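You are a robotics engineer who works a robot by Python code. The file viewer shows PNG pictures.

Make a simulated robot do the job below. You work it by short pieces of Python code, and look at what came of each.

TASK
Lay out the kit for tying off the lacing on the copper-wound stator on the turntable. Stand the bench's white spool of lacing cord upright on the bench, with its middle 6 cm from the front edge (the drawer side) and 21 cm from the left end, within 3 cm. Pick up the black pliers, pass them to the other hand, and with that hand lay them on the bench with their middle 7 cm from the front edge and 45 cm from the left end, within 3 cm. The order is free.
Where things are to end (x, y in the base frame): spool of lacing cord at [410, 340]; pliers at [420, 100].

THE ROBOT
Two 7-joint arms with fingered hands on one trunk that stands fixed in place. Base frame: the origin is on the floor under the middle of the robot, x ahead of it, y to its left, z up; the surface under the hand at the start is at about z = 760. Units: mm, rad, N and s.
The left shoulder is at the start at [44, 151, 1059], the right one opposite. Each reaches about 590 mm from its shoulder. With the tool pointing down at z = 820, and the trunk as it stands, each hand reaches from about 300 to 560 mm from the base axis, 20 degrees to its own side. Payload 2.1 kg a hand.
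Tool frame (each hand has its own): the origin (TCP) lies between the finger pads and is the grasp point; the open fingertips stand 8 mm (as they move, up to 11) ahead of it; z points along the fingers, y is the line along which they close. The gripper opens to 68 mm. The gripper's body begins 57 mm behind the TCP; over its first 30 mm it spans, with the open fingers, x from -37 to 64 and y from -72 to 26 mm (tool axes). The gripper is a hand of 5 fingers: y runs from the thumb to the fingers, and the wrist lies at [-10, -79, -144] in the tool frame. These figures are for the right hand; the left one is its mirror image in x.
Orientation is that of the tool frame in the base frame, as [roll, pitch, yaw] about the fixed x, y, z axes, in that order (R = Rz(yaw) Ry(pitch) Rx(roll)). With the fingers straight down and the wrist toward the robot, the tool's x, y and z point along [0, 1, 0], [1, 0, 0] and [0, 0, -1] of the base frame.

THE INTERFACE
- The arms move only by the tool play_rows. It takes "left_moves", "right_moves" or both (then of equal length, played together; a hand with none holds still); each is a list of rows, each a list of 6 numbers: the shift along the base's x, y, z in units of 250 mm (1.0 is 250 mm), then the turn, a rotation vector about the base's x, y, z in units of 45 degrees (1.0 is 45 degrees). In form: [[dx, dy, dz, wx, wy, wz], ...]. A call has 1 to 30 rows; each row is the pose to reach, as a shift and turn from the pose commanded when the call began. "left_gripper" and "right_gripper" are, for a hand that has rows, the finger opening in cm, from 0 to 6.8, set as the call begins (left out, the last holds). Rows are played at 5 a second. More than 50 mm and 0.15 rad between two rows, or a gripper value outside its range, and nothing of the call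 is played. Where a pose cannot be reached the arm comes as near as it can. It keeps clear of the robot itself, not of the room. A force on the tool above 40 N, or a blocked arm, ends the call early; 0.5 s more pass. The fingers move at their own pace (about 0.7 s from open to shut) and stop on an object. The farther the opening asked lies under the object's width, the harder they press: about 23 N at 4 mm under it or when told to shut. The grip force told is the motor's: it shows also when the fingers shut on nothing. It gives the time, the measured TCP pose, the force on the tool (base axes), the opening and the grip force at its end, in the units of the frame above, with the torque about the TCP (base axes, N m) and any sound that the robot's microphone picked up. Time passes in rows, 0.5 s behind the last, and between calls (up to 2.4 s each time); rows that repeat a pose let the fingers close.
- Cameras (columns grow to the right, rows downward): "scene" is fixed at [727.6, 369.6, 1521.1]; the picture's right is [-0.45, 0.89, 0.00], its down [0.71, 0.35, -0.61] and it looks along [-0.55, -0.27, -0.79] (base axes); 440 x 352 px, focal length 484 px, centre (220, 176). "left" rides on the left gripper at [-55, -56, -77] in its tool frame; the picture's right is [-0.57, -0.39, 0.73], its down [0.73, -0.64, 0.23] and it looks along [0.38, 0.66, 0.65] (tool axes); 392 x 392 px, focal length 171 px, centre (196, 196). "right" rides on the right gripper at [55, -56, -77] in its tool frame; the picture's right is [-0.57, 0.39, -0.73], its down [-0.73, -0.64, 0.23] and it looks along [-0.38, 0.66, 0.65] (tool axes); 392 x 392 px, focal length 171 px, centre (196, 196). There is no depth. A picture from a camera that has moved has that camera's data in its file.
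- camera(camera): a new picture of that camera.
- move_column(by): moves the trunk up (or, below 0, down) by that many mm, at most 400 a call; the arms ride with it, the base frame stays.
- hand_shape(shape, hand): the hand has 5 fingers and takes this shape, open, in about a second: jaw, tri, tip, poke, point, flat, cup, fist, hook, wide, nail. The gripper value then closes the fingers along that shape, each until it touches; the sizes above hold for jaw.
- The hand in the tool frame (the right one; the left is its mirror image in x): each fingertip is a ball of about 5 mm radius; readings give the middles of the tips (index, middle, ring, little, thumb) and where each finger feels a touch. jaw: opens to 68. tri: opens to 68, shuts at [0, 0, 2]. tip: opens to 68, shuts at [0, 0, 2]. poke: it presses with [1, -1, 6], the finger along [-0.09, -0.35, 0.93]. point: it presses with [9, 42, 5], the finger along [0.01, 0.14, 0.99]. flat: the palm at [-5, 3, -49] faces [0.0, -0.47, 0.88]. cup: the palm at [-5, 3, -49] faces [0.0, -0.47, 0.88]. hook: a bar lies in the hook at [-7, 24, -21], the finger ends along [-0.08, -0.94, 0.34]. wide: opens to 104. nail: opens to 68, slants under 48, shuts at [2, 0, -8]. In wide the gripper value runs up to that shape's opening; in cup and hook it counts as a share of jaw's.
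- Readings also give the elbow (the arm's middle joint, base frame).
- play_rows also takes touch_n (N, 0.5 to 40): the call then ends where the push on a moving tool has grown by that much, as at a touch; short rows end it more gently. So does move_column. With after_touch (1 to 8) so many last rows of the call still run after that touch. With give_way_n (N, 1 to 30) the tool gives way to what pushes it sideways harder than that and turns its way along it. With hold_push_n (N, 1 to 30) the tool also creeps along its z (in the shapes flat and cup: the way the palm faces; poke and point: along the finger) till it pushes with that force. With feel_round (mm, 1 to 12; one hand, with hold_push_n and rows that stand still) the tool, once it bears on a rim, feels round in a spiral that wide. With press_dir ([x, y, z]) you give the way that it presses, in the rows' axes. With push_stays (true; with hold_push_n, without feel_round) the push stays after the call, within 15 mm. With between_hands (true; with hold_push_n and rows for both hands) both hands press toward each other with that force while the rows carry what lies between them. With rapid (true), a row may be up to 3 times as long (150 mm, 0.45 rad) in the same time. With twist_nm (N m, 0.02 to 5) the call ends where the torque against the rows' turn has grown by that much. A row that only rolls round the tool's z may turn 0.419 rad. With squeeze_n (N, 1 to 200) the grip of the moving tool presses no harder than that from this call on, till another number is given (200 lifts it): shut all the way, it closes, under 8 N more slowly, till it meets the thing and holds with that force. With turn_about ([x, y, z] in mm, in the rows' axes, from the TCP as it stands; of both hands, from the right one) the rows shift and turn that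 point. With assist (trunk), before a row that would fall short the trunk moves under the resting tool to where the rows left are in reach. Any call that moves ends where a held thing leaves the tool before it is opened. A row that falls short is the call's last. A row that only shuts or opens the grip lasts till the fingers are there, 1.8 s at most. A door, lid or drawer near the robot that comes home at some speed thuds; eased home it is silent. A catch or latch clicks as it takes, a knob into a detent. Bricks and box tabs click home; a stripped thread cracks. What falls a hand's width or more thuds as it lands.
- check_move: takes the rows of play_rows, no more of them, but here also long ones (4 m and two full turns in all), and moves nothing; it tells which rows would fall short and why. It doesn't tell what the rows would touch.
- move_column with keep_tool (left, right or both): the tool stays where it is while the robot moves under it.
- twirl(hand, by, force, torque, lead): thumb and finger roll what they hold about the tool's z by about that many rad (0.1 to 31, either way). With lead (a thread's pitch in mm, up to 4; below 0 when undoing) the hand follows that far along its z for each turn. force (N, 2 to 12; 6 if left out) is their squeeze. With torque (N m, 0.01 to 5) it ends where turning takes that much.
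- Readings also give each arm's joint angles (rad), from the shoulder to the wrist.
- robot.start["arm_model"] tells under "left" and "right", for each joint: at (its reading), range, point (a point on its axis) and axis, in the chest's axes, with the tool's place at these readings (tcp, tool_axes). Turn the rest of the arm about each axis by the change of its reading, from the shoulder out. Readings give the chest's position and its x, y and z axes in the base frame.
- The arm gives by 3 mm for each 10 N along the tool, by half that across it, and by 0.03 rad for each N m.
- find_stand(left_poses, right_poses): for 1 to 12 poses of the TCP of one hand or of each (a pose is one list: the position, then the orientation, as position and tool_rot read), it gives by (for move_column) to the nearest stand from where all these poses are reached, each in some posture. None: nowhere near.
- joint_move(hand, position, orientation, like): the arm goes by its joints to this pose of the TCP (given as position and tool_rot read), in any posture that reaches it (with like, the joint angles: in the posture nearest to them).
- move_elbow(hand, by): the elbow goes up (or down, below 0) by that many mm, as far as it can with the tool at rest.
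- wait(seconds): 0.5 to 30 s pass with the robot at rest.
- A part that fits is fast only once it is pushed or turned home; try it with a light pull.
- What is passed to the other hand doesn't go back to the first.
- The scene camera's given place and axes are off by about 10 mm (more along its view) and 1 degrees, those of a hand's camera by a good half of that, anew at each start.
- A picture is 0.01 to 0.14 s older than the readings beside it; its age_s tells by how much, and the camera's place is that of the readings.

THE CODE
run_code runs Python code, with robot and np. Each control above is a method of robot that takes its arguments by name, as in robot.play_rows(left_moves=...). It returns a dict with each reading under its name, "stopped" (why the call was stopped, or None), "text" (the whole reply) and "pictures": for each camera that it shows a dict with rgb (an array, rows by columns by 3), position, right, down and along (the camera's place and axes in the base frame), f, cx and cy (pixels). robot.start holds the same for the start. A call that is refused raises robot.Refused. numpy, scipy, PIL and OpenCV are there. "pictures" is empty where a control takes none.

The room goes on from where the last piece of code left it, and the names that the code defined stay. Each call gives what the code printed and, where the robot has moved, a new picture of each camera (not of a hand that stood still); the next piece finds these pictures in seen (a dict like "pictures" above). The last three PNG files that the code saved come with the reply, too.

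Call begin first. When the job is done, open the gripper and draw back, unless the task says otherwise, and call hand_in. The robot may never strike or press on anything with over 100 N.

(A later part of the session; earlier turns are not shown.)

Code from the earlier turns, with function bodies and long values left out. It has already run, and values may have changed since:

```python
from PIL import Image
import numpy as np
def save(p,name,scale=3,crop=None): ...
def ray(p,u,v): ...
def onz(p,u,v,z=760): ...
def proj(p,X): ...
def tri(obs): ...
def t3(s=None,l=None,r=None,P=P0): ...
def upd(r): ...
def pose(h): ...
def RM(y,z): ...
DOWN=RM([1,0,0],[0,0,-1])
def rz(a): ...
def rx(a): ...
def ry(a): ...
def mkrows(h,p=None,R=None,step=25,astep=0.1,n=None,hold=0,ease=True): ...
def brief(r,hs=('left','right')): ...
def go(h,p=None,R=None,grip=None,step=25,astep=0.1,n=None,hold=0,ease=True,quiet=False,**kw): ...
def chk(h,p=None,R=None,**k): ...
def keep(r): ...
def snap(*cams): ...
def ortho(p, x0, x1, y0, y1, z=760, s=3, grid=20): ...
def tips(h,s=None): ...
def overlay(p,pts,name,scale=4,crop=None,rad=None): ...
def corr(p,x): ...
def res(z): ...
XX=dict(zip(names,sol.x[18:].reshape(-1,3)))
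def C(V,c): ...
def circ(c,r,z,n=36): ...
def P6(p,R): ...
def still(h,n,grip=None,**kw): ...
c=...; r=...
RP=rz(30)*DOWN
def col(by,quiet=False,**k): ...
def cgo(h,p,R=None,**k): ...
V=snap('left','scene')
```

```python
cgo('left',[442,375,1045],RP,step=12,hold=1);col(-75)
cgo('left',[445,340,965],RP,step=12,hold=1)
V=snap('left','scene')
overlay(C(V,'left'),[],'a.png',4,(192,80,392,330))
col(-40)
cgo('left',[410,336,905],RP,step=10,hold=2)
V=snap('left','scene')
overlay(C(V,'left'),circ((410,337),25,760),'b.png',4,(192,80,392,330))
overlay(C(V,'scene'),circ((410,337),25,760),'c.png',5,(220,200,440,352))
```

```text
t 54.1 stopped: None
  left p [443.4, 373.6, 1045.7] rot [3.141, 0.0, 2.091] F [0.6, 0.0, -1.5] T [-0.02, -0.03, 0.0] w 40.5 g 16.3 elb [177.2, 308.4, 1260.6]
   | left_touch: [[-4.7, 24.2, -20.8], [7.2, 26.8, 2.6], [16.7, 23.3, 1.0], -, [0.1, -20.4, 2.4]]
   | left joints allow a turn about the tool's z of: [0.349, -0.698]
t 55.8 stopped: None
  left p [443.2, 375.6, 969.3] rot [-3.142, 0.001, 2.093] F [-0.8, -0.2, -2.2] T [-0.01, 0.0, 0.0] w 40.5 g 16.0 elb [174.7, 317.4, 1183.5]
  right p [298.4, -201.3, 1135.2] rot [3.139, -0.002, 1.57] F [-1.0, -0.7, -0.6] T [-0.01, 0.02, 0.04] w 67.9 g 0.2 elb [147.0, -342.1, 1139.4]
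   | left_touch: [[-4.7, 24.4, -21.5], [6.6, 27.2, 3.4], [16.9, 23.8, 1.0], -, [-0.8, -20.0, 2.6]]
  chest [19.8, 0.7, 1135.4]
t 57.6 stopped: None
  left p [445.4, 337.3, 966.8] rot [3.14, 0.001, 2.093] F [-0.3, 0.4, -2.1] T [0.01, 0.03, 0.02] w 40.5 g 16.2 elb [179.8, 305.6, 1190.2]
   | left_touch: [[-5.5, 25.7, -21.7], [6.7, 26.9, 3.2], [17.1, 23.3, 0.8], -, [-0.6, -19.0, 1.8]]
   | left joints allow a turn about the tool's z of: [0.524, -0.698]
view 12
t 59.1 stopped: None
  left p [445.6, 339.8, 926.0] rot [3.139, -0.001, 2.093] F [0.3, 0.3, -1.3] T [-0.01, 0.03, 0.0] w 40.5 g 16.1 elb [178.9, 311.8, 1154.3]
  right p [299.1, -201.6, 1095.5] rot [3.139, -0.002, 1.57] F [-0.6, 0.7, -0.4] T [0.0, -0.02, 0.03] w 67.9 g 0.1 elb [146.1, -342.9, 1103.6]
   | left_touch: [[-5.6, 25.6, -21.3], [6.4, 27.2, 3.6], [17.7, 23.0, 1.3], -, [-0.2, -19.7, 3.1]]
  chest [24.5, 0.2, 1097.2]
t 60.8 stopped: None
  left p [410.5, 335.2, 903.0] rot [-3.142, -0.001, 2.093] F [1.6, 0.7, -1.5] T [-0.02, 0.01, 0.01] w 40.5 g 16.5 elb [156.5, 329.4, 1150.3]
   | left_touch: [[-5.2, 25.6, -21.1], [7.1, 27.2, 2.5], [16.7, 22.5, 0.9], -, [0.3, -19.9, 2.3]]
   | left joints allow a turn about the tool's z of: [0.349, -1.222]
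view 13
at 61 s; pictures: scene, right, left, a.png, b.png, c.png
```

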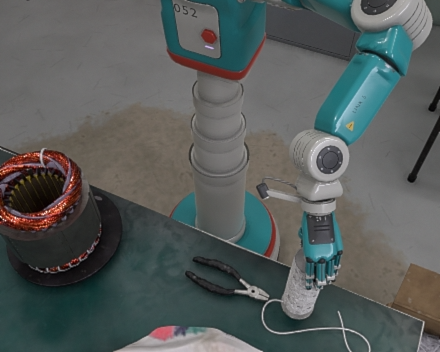

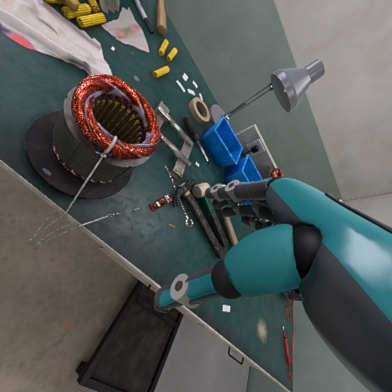

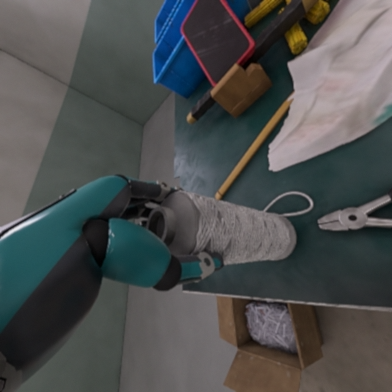

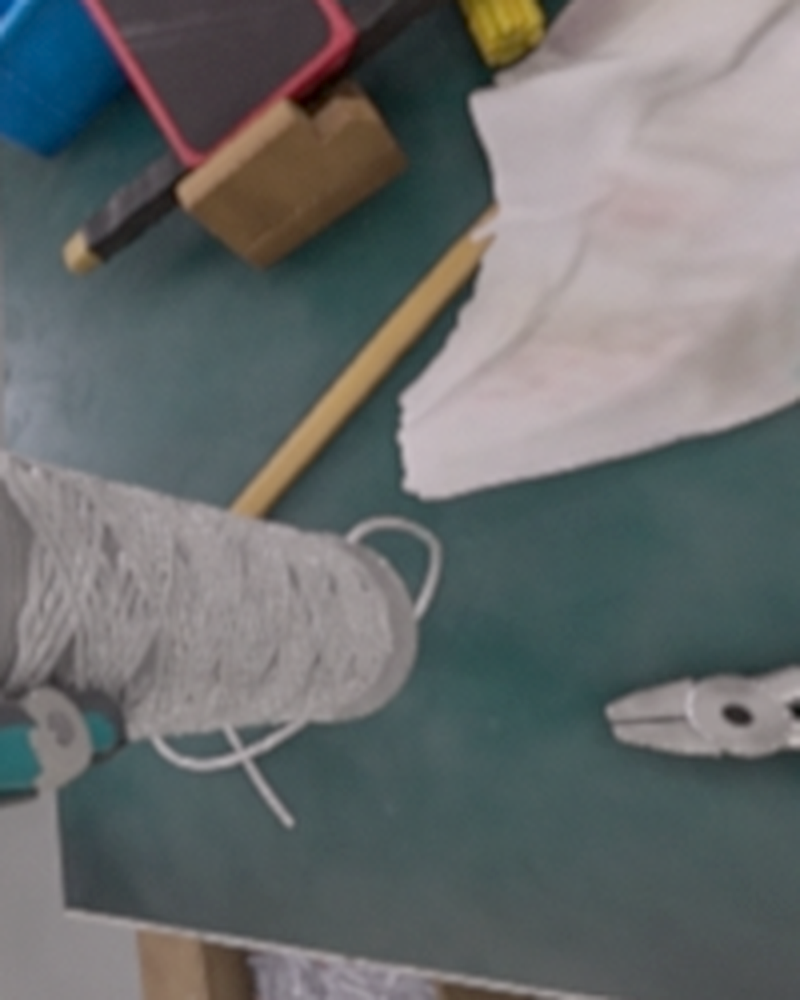

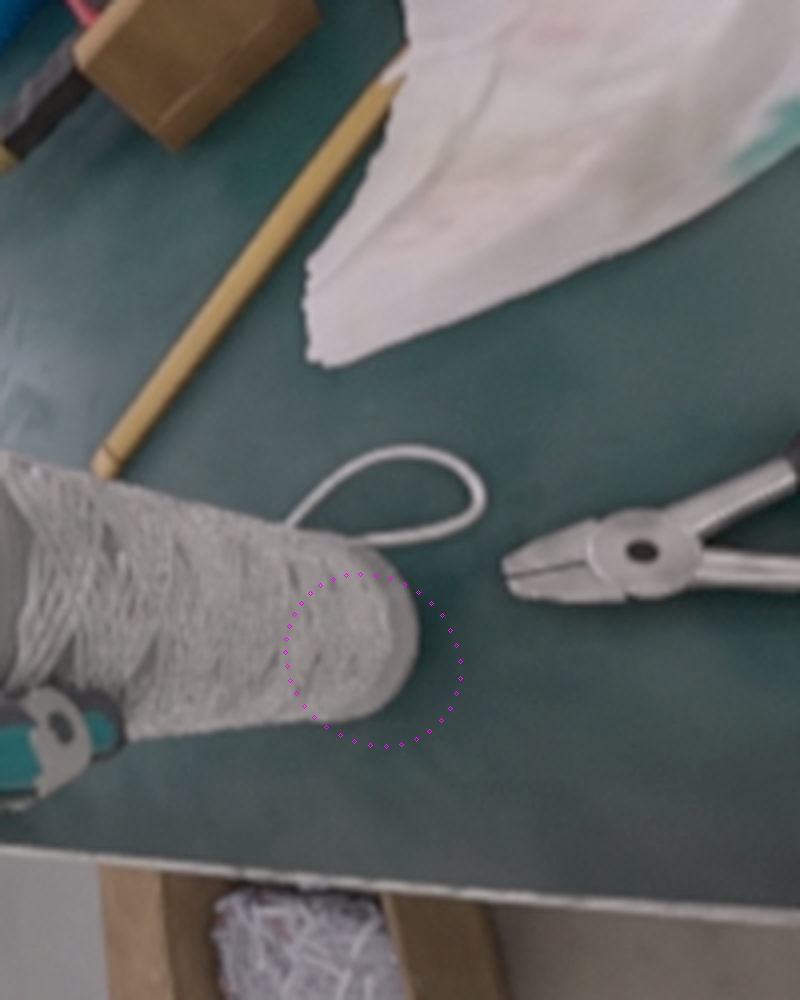

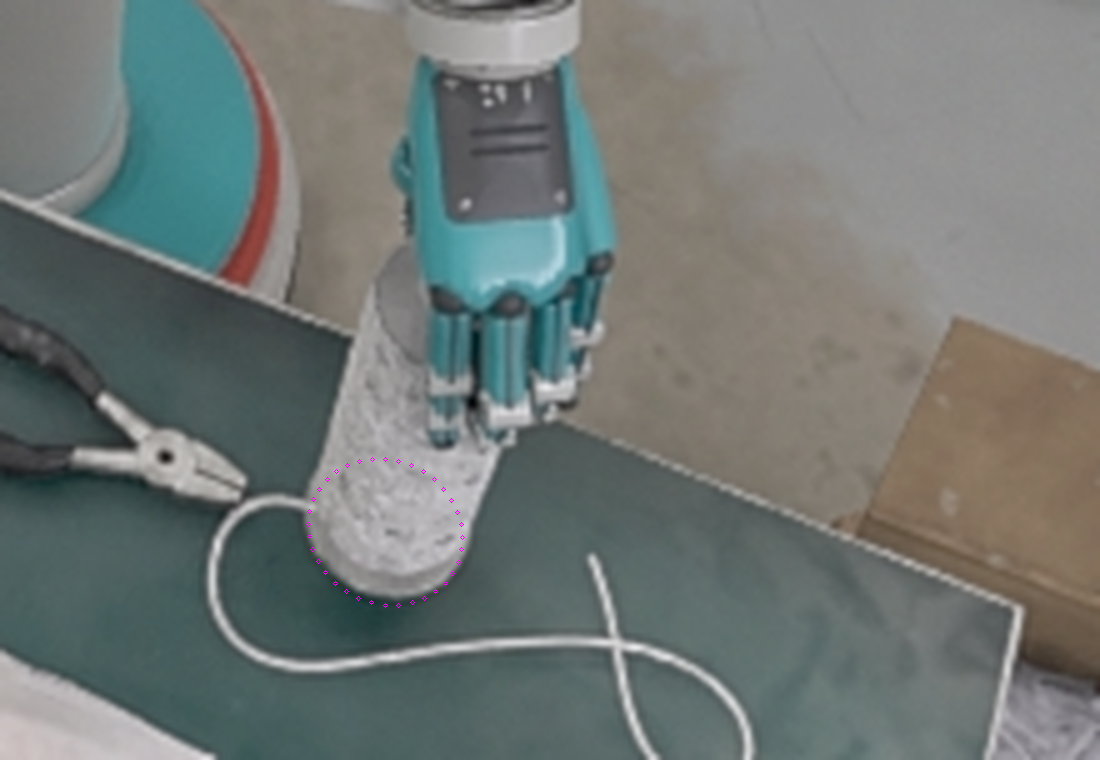

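```python
r=go('left',[410,335,876],RP,step=4,ease=False,hold=2,touch_n=2.5)
r=upd(robot.wait(seconds=0.8));brief(r,('left',));print(r['left_mean force'])
V=snap('left','scene')
overlay(C(V,'left'),circ((411,340),25,760),'b.png',4,(192,80,392,330))
overlay(C(V,'scene'),circ((411,340),25,760),'c.png',5,(220,200,440,352))
```

```text
t 62.9 stopped: stopped in row 8 (left hand): the force on the tool changed by as much as was asked; the commanded pose now lies on the row's line, as far along as the tool got
  left p [409.1, 333.2, 883.3] rot [-3.14, 0.0, 2.102] F [0.6, -0.4, -0.9] T [0.03, 0.02, -0.02] w 40.5 g 16.2 elb [163.9, 323.8, 1140.6]
   | left_touch: [[-4.9, 25.0, -21.3], [6.7, 27.2, 3.0], [16.6, 24.0, 1.5], -, [-0.6, -19.0, 2.6]]
   | left joints allow a turn about the tool's z of: [0.349, -1.047]
   | stopped in row 8 (left hand): the force on the tool changed by as much as was asked; the commanded pose now lies on the row's line, as far along as the tool got
t 63.7 stopped: None
  left p [409.1, 333.2, 883.3] rot [-3.141, 0.0, 2.102] F [0.4, 0.1, -1.6] T [-0.04, -0.01, 0.01] w 40.5 g 15.5 elb [163.9, 323.8, 1140.6]
   | left_touch: [[-4.7, 25.1, -20.2], [6.7, 26.6, 2.6], [17.6, 23.5, 1.3], -, [0.3, -18.8, 2.3]]
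[-0.09, -0.21, -0.61]
view 14
at 64 s; pictures: scene, left, b.png, c.png
```

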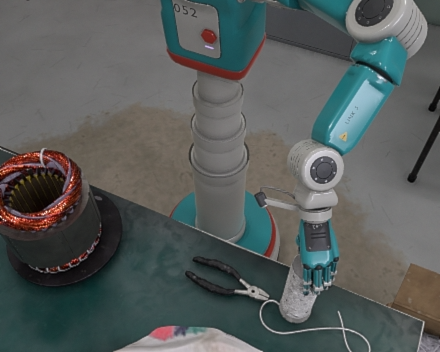

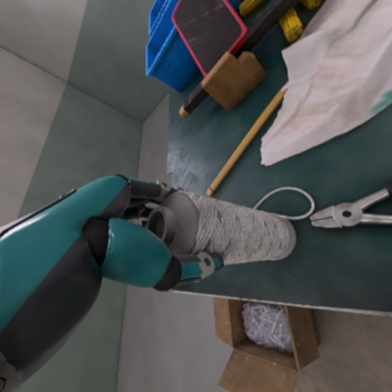

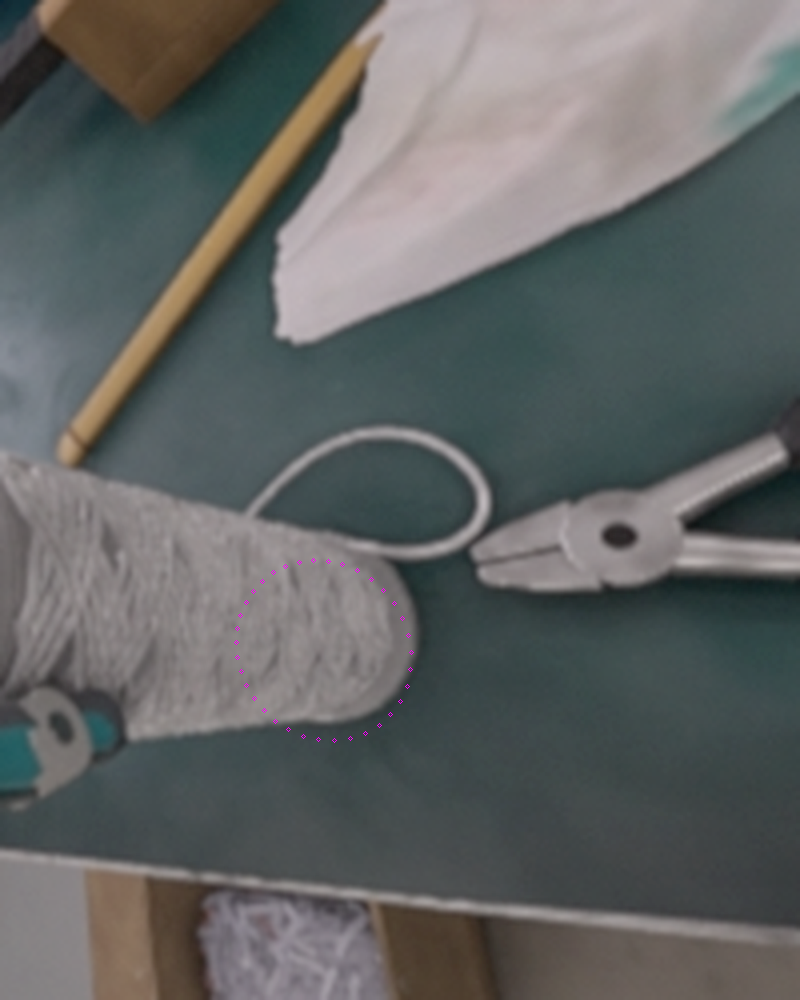

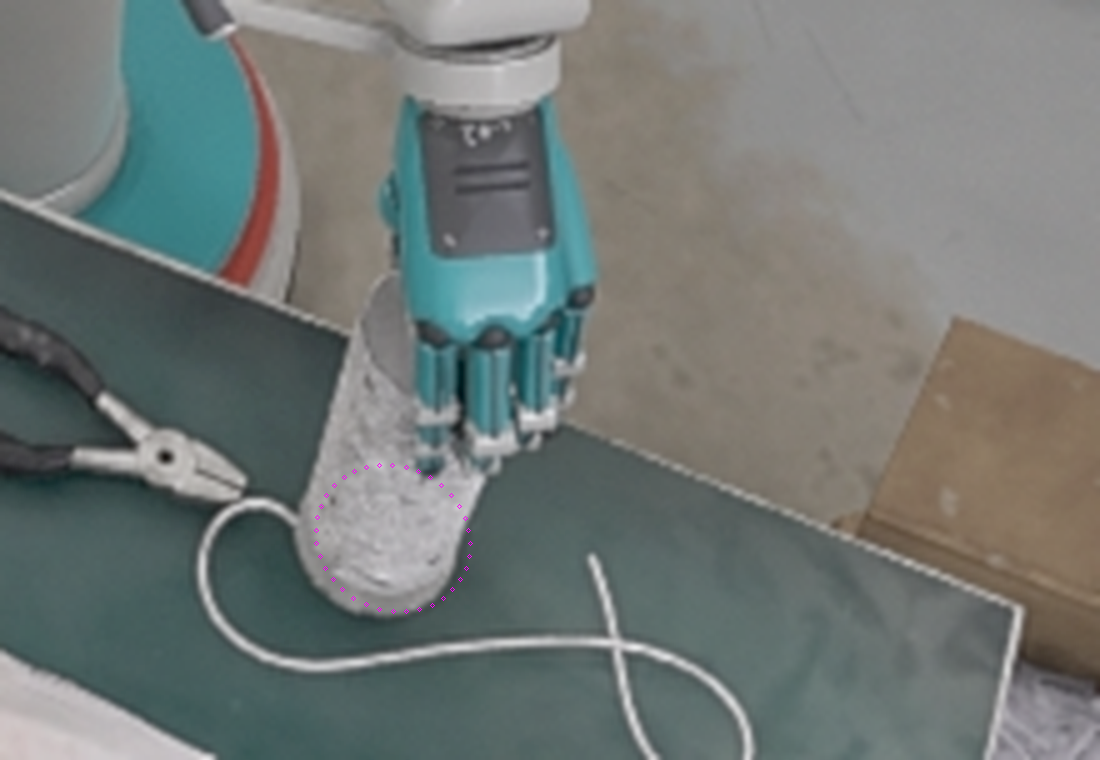

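```python
r=upd(robot.play_rows(left_moves=[[0,0,-0.8/250,0,0,0]]*3,squeeze_n=5));brief(r,('left',))
r=still('left',4,5.2)
r=still('left',4,6.8)
p=pose('left')[0]
r=go('left',p+RP.apply([0,1.5,0])+[0,0,20],None,step=6,hold=0,ease=False)
r=go('left',[410,334,960],None,step=15,hold=2)
V=snap('left','scene')
pts=circ((412,336),25,760)+circ((412,336),25,899)+circ((412,336),11.5,912,16)
overlay(C(V,'left'),pts,'b.png',4,(160,80,392,330))
overlay(C(V,'scene'),pts,'c.png',5,(220,200,440,352))
```

```text
t 64.7 stopped: None
  left p [409.2, 333.4, 883.1] rot [3.141, 0.0, 2.102] F [0.2, 0.2, -1.1] T [-0.03, 0.01, 0.0] w 45.2 g 5.9 elb [163.9, 323.8, 1140.6]
   | left_touch: [-, [7.4, 26.7, 2.4], [17.1, 23.2, 0.8], -, [0.0, -20.3, 2.1]]
   | left joints allow a turn about the tool's z of: [0.349, -1.047]
t 65.9 stopped: None
  left p [409.5, 333.7, 883.1] rot [-3.14, 0.0, 2.101] F [-0.4, 0.1, 0.7] T [0.01, 0.02, 0.0] w 52.3 g 0.1 elb [164.5, 325.4, 1142.2]
   | left_touch: [[-4.5, 24.5, -20.5], -, -, -, -]
   | left joints allow a turn about the tool's z of: [0.349, -1.047]
  tips [[-4.8, 36.6, 1.9], [6.8, 31.0, 3.0], [17.0, 28.6, 0.5], [28.1, 32.4, -9.8], [-0.9, -26.1, 2.1]] mean [0.36, -0.15, -0.06]
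t 67.1 stopped: None
  left p [409.4, 333.7, 883.0] rot [-3.14, 0.0, 2.101] F [0.1, -0.6, -0.1] T [0.01, -0.02, -0.01] w 65.4 g 0.0 elb [164.5, 325.4, 1142.2]
   | left joints allow a turn about the tool's z of: [0.349, -1.047]
  tips [[-3.9, 39.0, 1.7], [7.5, 38.6, 2.2], [18.8, 39.3, 0.5], [28.4, 37.2, -12.4], [-0.7, -38.5, 1.8]] mean [0.27, -0.36, 0.45]
t 68.2 stopped: None
  left p [410.7, 335.3, 902.2] rot [3.141, -0.002, 2.102] F [0.1, -0.4, 0.6] T [-0.02, 0.01, 0.02] w 65.1 g 0.1 elb [159.8, 326.4, 1150.3]
   | left joints allow a turn about the tool's z of: [0.349, -1.047]
t 70.1 stopped: None
  left p [409.8, 334.9, 961.1] rot [3.14, 0.001, 2.101] F [0.2, 0.6, 0.1] T [0.0, 0.02, -0.01] w 65.1 g 0.1 elb [142.9, 330.2, 1172.8]
   | left joints allow a turn about the tool's z of: [1.396, -1.396]
view 15
at 70 s; pictures: scene, left, b.png, c.png
```

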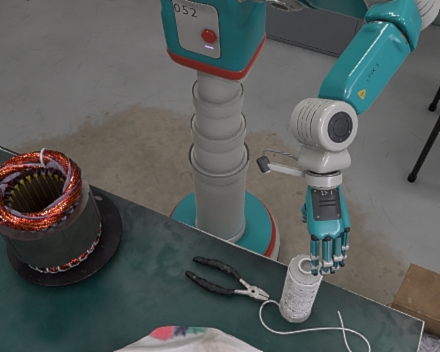

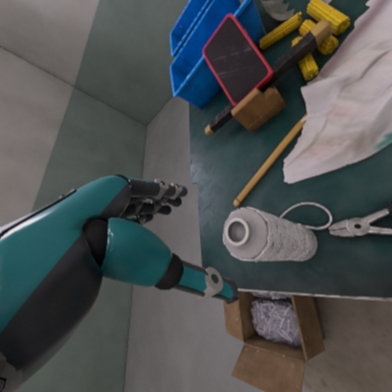

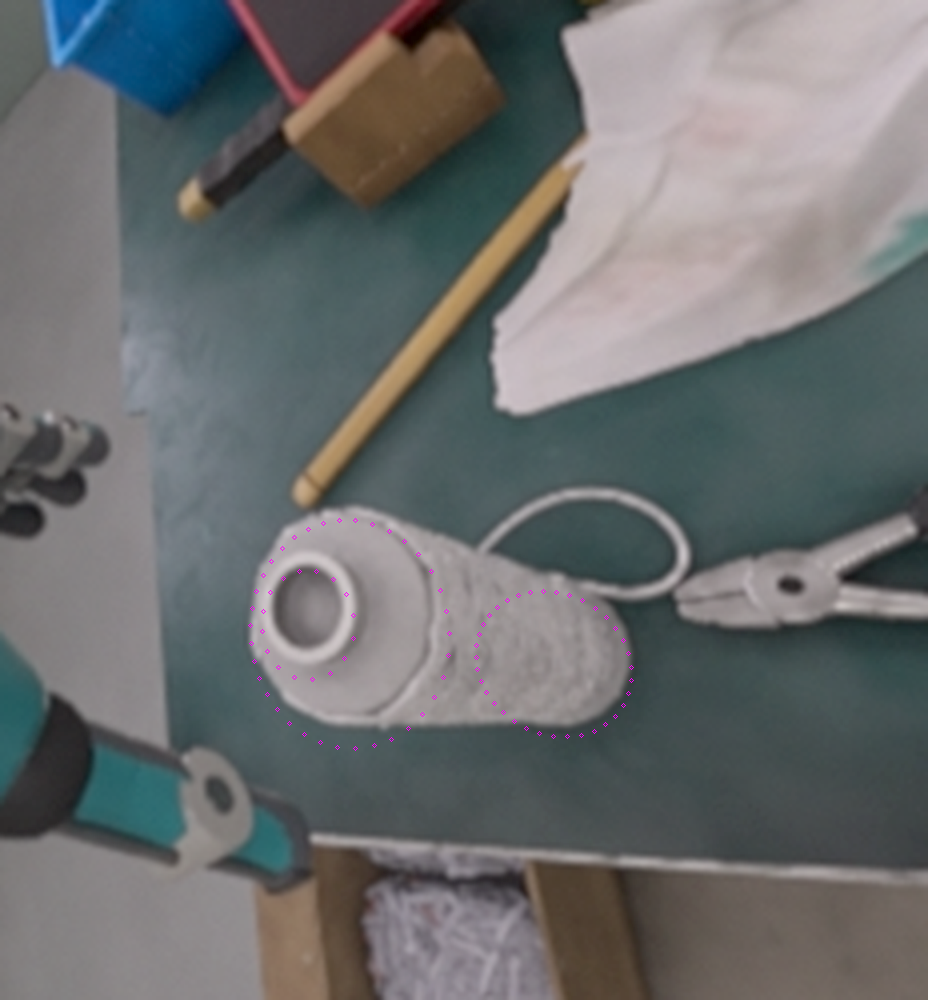

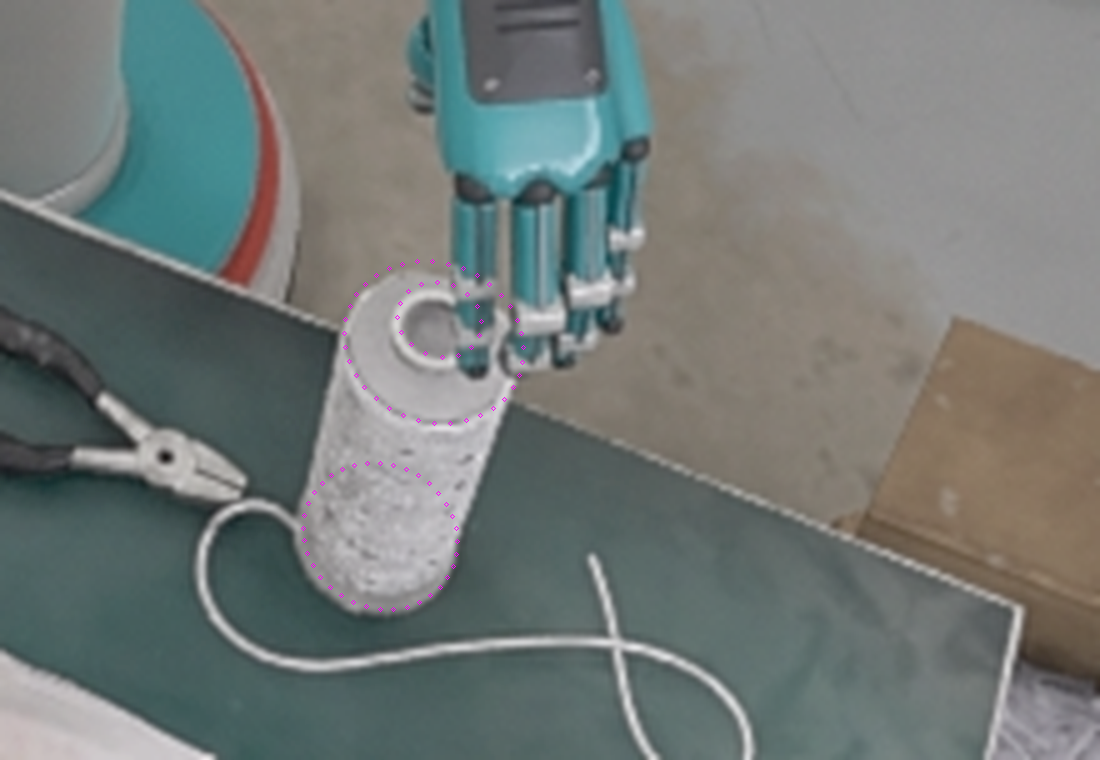

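```python
cgo('left',[415,225,960],DOWN,step=20,astep=0.08,hold=1)
col(-60)
cgo('left',[423,235,810],DOWN,step=15,hold=3)
V=snap('left','scene')
overlay(C(V,'left'),[XX[k] for k in('pivot','tip','h1','h2')],'a.png',4,(140,60,392,360))
Image.fromarray(ortho(C(V,'left'),370,480,130,340,768,s=5,grid=10)).save('b.png')
overlay(C(V,'scene'),list(tips('left')),'c.png',4,(140,100,400,352))
```

```text
t 73.4 stopped: None
  left p [412.8, 223.3, 957.1] rot [-3.137, 0.001, 1.576] F [-0.1, -0.1, 0.5] T [0.01, 0.03, 0.0] w 65.1 g 0.1 elb [161.0, 312.9, 1181.3]
   | left joints allow a turn about the tool's z of: [1.396, -1.396]
t 74.8 stopped: None
  left p [414.3, 222.4, 898.7] rot [-3.138, 0.001, 1.576] F [-0.7, -0.4, -0.5] T [-0.04, 0.02, 0.02] w 65.1 g 0.1 elb [162.1, 311.8, 1131.1]
  right p [298.0, -202.1, 1036.3] rot [3.139, -0.002, 1.57] F [0.3, -0.3, 0.4] T [-0.02, 0.01, 0.01] w 67.9 g 0.1 elb [152.4, -344.0, 1039.5]
  chest [30.9, -0.2, 1037.1]
t 77.0 stopped: None
  left p [421.7, 238.2, 810.3] rot [3.141, -0.002, 1.567] F [-0.6, -0.2, -1.1] T [0.0, 0.04, 0.0] w 65.1 g 0.0 elb [192.7, 309.3, 1078.9]
   | left joints allow a turn about the tool's z of: [1.047, -1.047]
view 16
at 77 s; pictures: scene, right, left, a.png, b.png, c.png
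```

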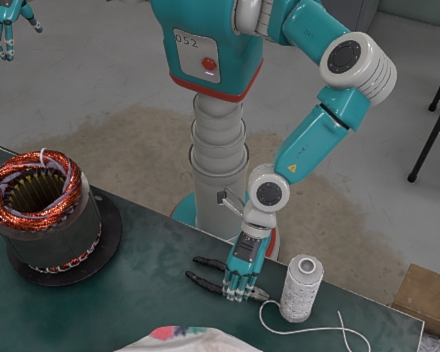

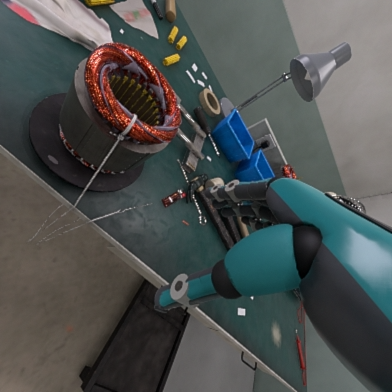

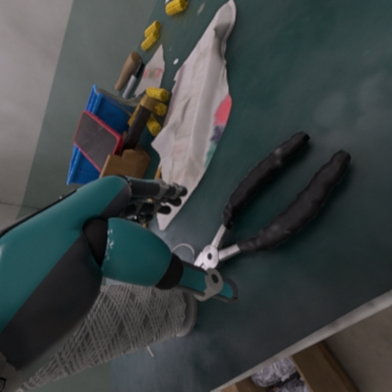

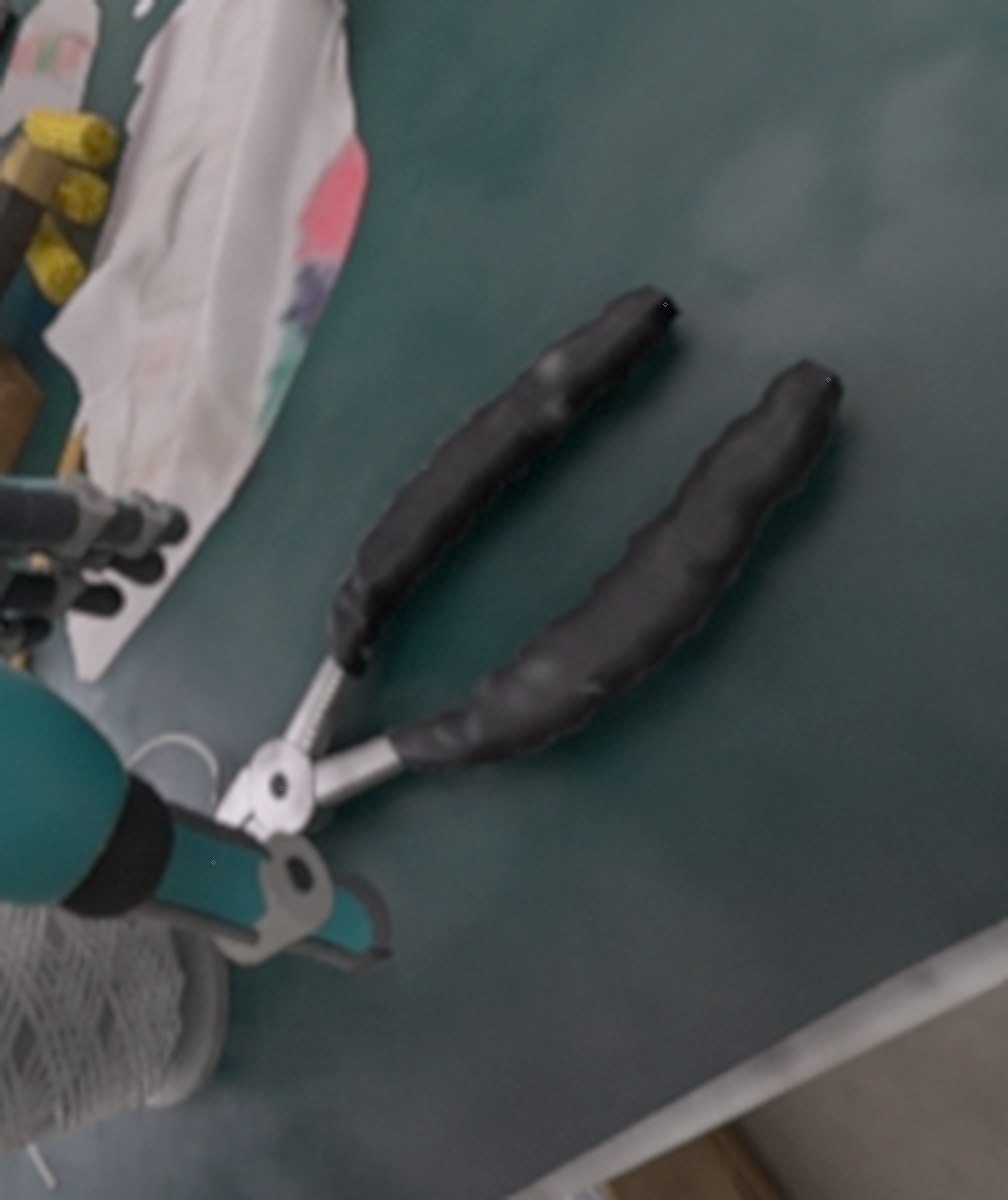

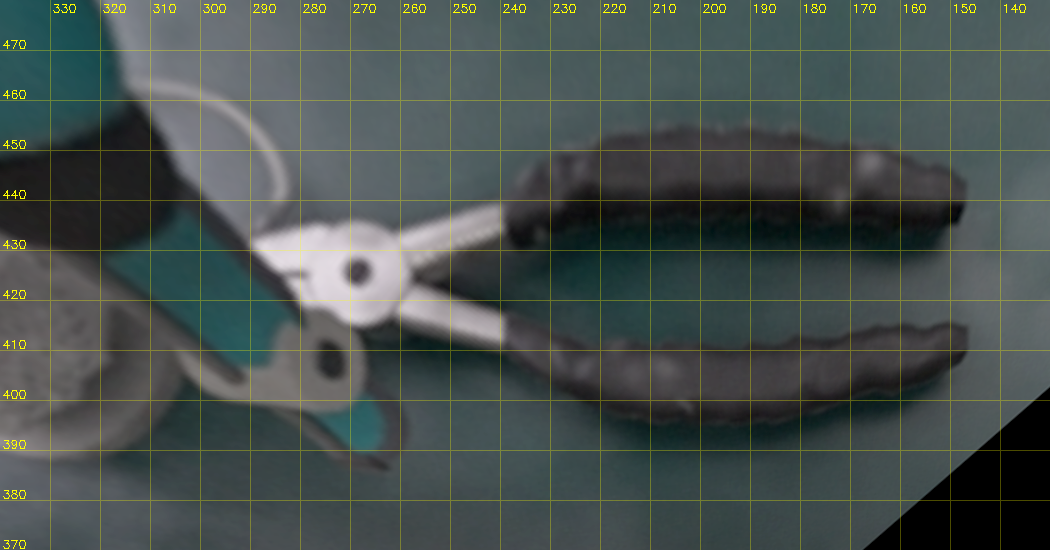

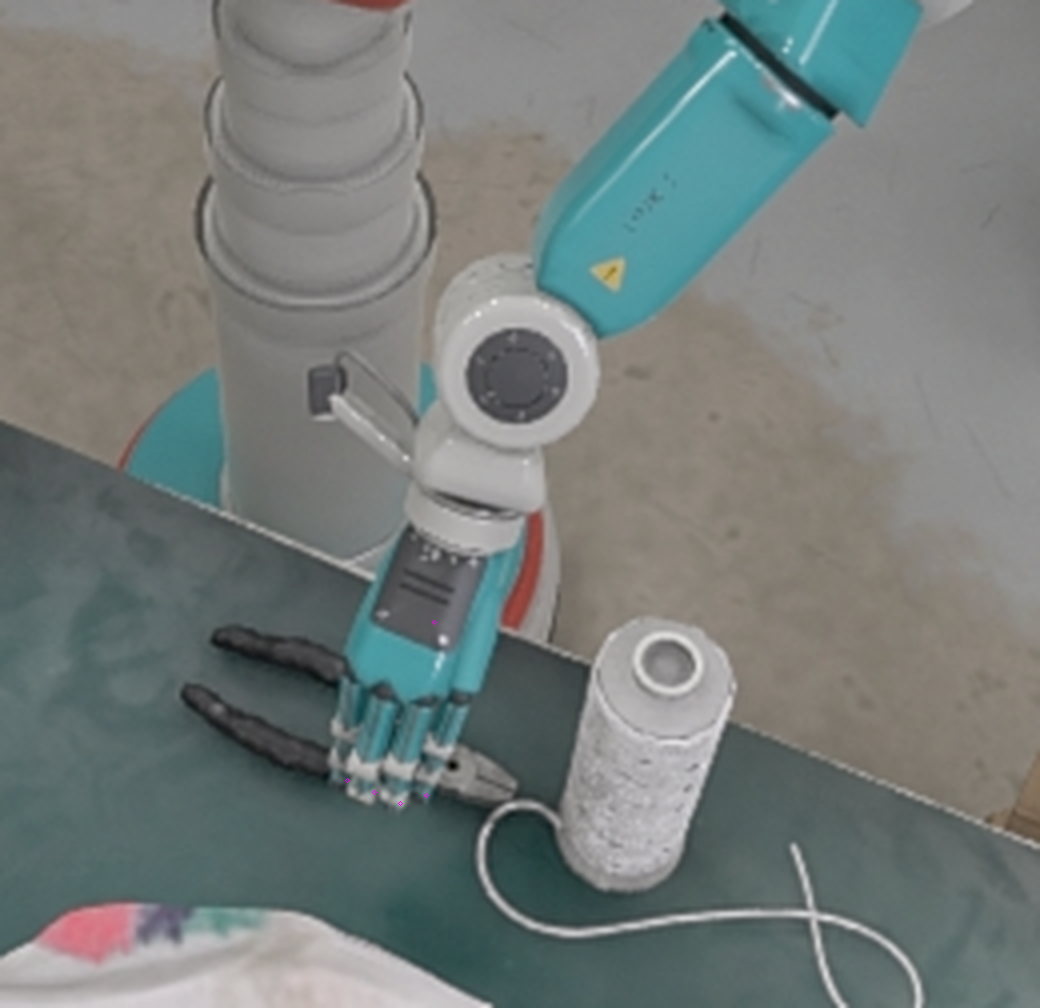

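```python
r=go('left',[424,204,790],DOWN,grip=6.8,step=10,hold=3)
V=snap('left')
overlay(C(V,'left'),[],'a.png',4,(120,100,360,340))
r=go('left',[424,204,764],DOWN,step=3,ease=False,hold=2,touch_n=2.5)
print(r['left_fingertips'])
V=snap('left','scene')
overlay(C(V,'left'),[],'b.png',4,(120,100,360,340))
overlay(C(V,'scene'),list(tips('left')),'c.png',6,(160,200,340,340))
```

```text
t 79.2 stopped: None
  left p [427.2, 202.7, 789.2] rot [3.14, -0.002, 1.565] F [0.4, 0.9, 1.1] T [0.0, 0.04, 0.04] w 65.1 g 0.1 elb [210.0, 294.1, 1064.6]
   | left joints allow a turn about the tool's z of: [0.873, -0.524]
view 17
t 81.7 stopped: stopped in row 10 (left hand): the force on the tool changed by as much as was asked; the commanded pose now lies on the row's line, as far along as the tool got
  left p [421.5, 203.1, 767.7] rot [3.14, 0.0, 1.571] F [0.2, 0.4, 0.2] T [0.0, 0.02, 0.02] w 65.3 g 0.1 elb [219.9, 280.2, 1063.3]
   | left joints allow a turn about the tool's z of: [0.698, -0.349]
   | stopped in row 10 (left hand): the force on the tool changed by as much as was asked; the commanded pose now lies on the row's line, as far along as the tool got
[[-3.9, 39.0, 1.7], [7.4, 39.3, 2.4], [18.8, 39.3, 0.5], [28.4, 37.2, -12.4], [-0.7, -38.5, 1.8]]
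view 18
at 82 s; pictures: scene, left, a.png, b.png, c.png
```

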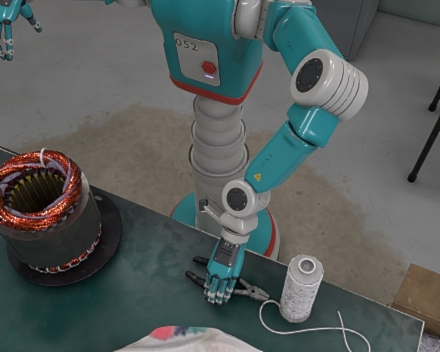

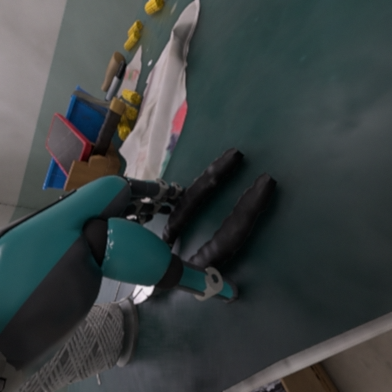

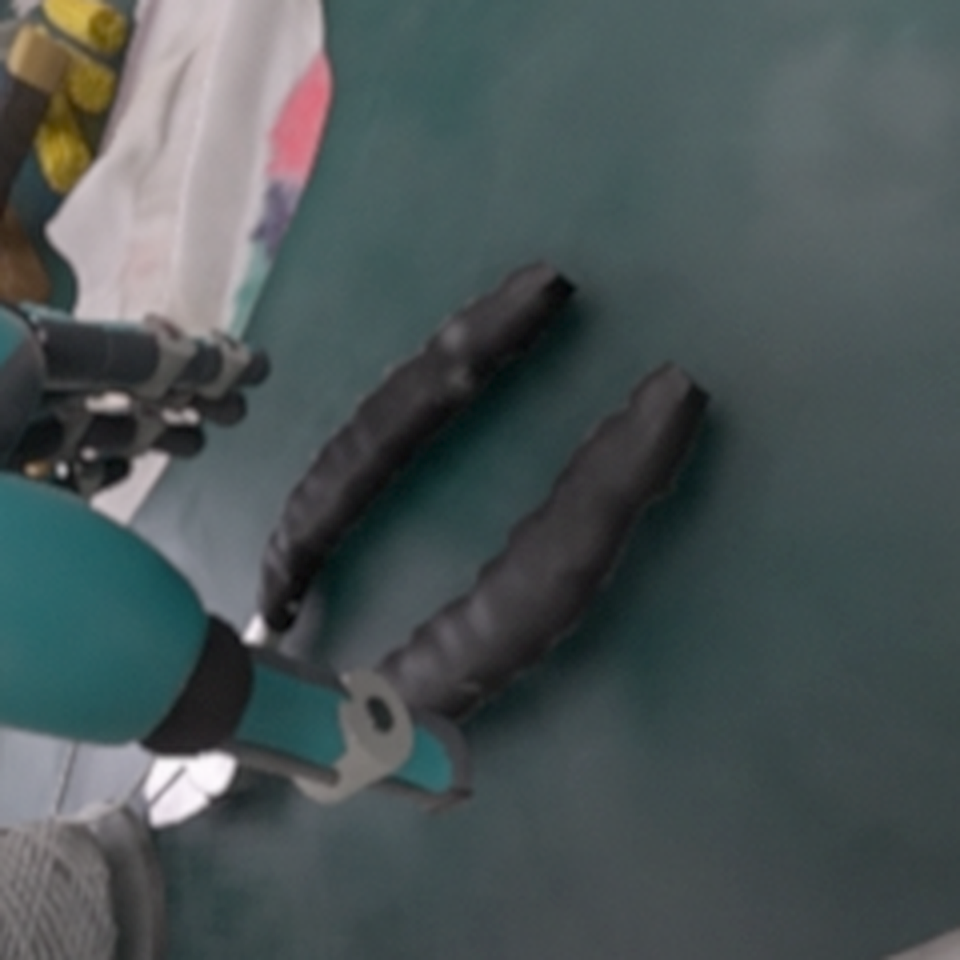

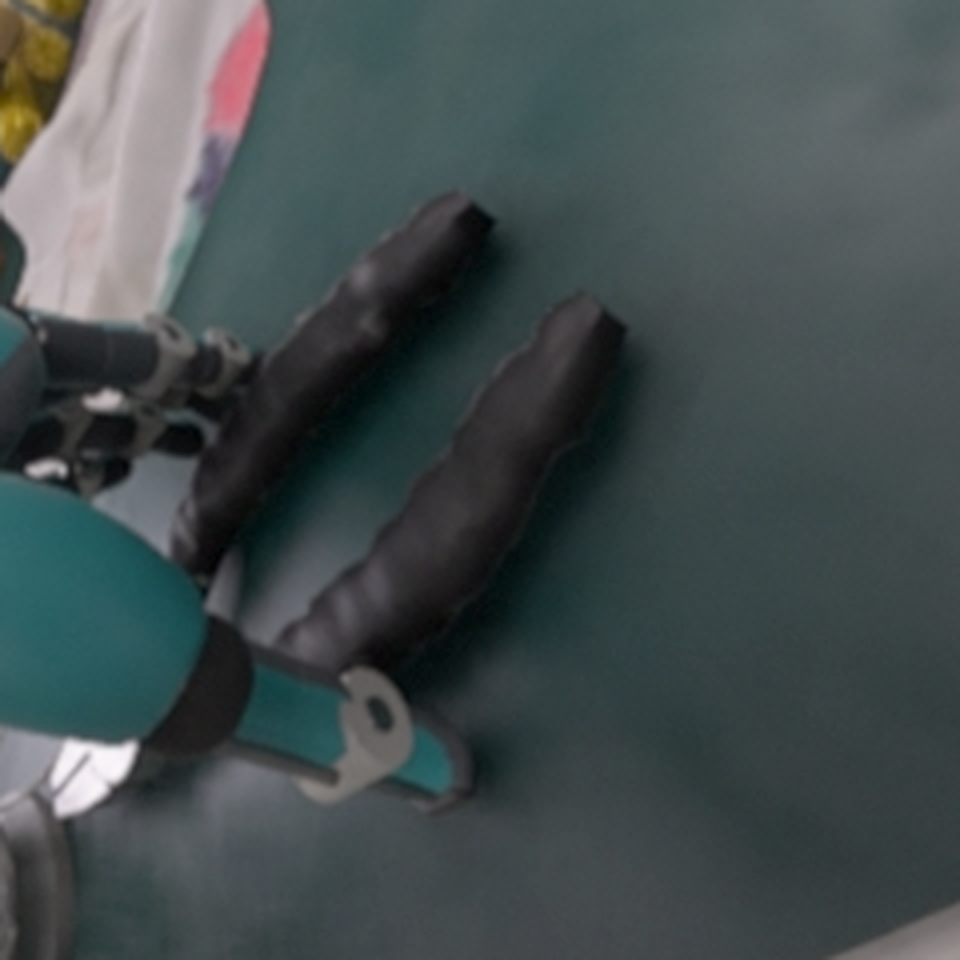

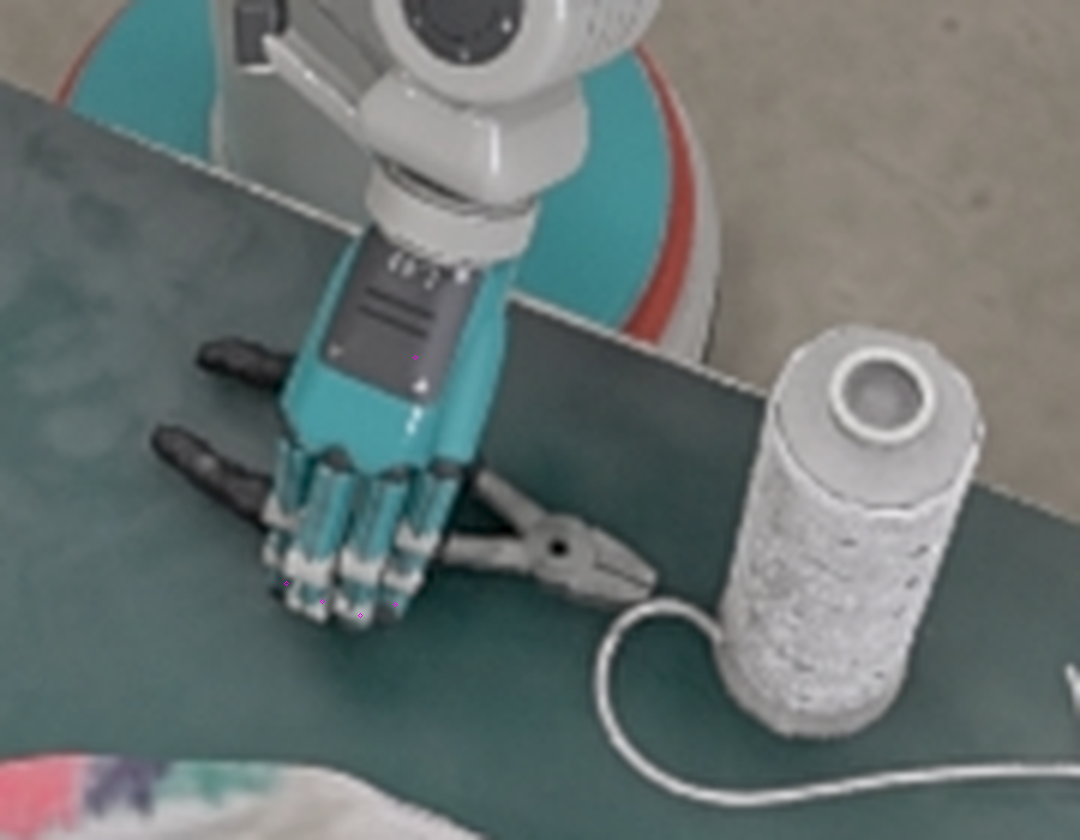

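```python
def avg(h,n=8):
    F=[];T=[]
    for i in range(n):
        r=upd(robot.wait(seconds=0.5));F.append(r[h+'_mean force']);T.append(r[h+'_wrist_torque'])
    F=np.mean(F,0);T=np.mean(T,0);print(h,'avg F',F.round(2).tolist(),'T',T.round(3).tolist());return F,T
r=upd(robot.play_rows(left_moves=[[1.5/250,0,0.7/250,0,0,0]]+[[3/250,0,0.7/250,0,0,0]]*3));brief(r,('left',))
F0,T0=avg('left')
r=still('left',8,0,squeeze_n=5)
r=still('left',4,0,squeeze_n=16)
V=snap('left')
overlay(C(V,'left'),[],'a.png',4,(120,100,360,340))
```

```text
t 82.6 stopped: None
  left p [426.7, 202.3, 768.5] rot [3.14, 0.0, 1.571] F [0.0, -0.5, 0.3] T [0.0, 0.0, -0.01] w 65.3 g 0.1 elb [221.2, 275.5, 1066.2]
   | left joints allow a turn about the tool's z of: [0.698, -0.349]
left avg F [-0.04, 0.07, -0.11] T [-0.004, -0.001, -0.001]
t 88.8 stopped: None
  left p [426.7, 202.3, 768.4] rot [3.14, 0.0, 1.571] F [-1.0, 0.6, -0.5] T [0.0, -0.01, -0.01] w 55.1 g 5.0 elb [221.2, 275.5, 1066.2]
   | left_touch: [[-4.3, 25.5, 1.6], [6.9, 26.2, 2.8], [18.0, 22.2, 0.8], -, [-0.2, -30.8, -1.6]]
   | left joints allow a turn about the tool's z of: [0.698, -0.349]
  tips [[-4.0, 29.9, 3.4], [6.0, 29.1, 3.0], [18.7, 26.0, 0.4], [27.8, 25.8, -8.2], [-0.1, -33.5, 1.7]] mean [-0.24, -0.1, -0.04]
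t 89.7 stopped: None
  left p [425.4, 202.8, 768.7] rot [3.14, 0.0, 1.571] F [-0.9, 0.4, 0.9] T [0.0, -0.01, 0.03] w 52.9 g 16.0 elb [224.7, 277.0, 1066.8]
   | left_touch: [[-3.5, 25.8, 3.1], [6.9, 26.3, 2.1], [17.7, 22.6, 0.5], -, [-0.7, -29.9, -0.6]]
   | left joints allow a turn about the tool's z of: [0.698, -0.349]
  tips [[-4.0, 29.9, 3.4], [8.3, 28.4, 2.2], [18.4, 26.0, -0.2], [27.8, 25.3, -8.5], [-0.1, -32.8, 1.7]] mean [-0.51, 0.21, 0.06]
view 19
at 90 s; pictures: scene, left, a.png
```

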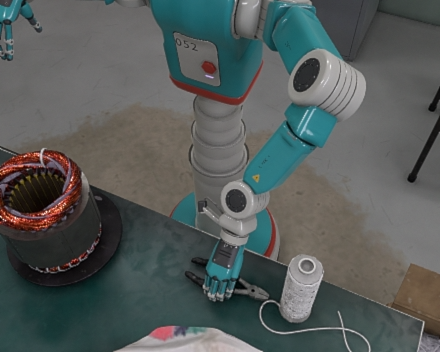

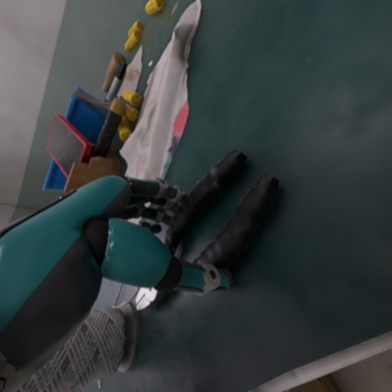

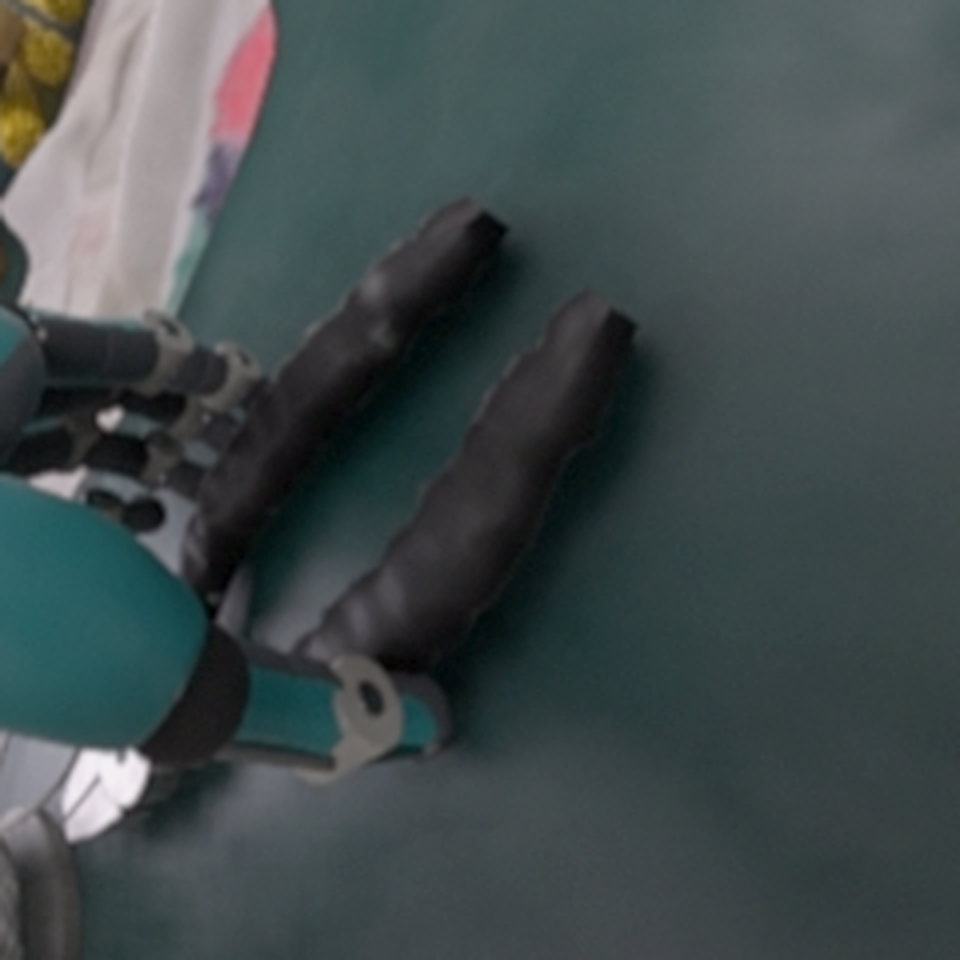

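```python
pk,Rk=pose('left')
r=go('left',pk+[0,-2,20],None,step=5,hold=3)
F1,T1=avg('left',16)
print([l for l in robot.wait(seconds=0.5)['text'].split('\n') if 'left_touch' in l or 'left_width' in l or 'left_grasp' in l])
V=snap('left','scene')
overlay(C(V,'left'),[],'a.png',4,(120,100,360,340))
overlay(C(V,'scene'),list(tips('left')),'c.png',6,(160,200,340,340))
```

```text
t 91.6 stopped: None
  left p [426.2, 200.9, 790.4] rot [3.14, 0.0, 1.571] F [-0.3, 0.2, -2.2] T [0.0, -0.01, -0.01] w 52.9 g 15.9 elb [217.9, 279.9, 1080.4]
   | left_touch: [[-4.3, 26.6, 2.2], [6.3, 25.6, 1.7], [17.4, 22.8, -0.1], -, [0.1, -30.1, -1.3]]
   | left joints allow a turn about the tool's z of: [1.047, -0.698]
left avg F [-0.05, -0.02, -1.9] T [-0.013, -0.004, 0.0]
['left_width: 53.0', 'left_grasp_force: 16.0', 'left_touch: [[-4.2, 25.3, 2.2], [5.7, 25.5, 2.8], [18.1, 23.0, 0.6], -, [0.2, -30.8, -1.4]]']
view 20
at 100 s; pictures: scene, left, a.png, c.png
```

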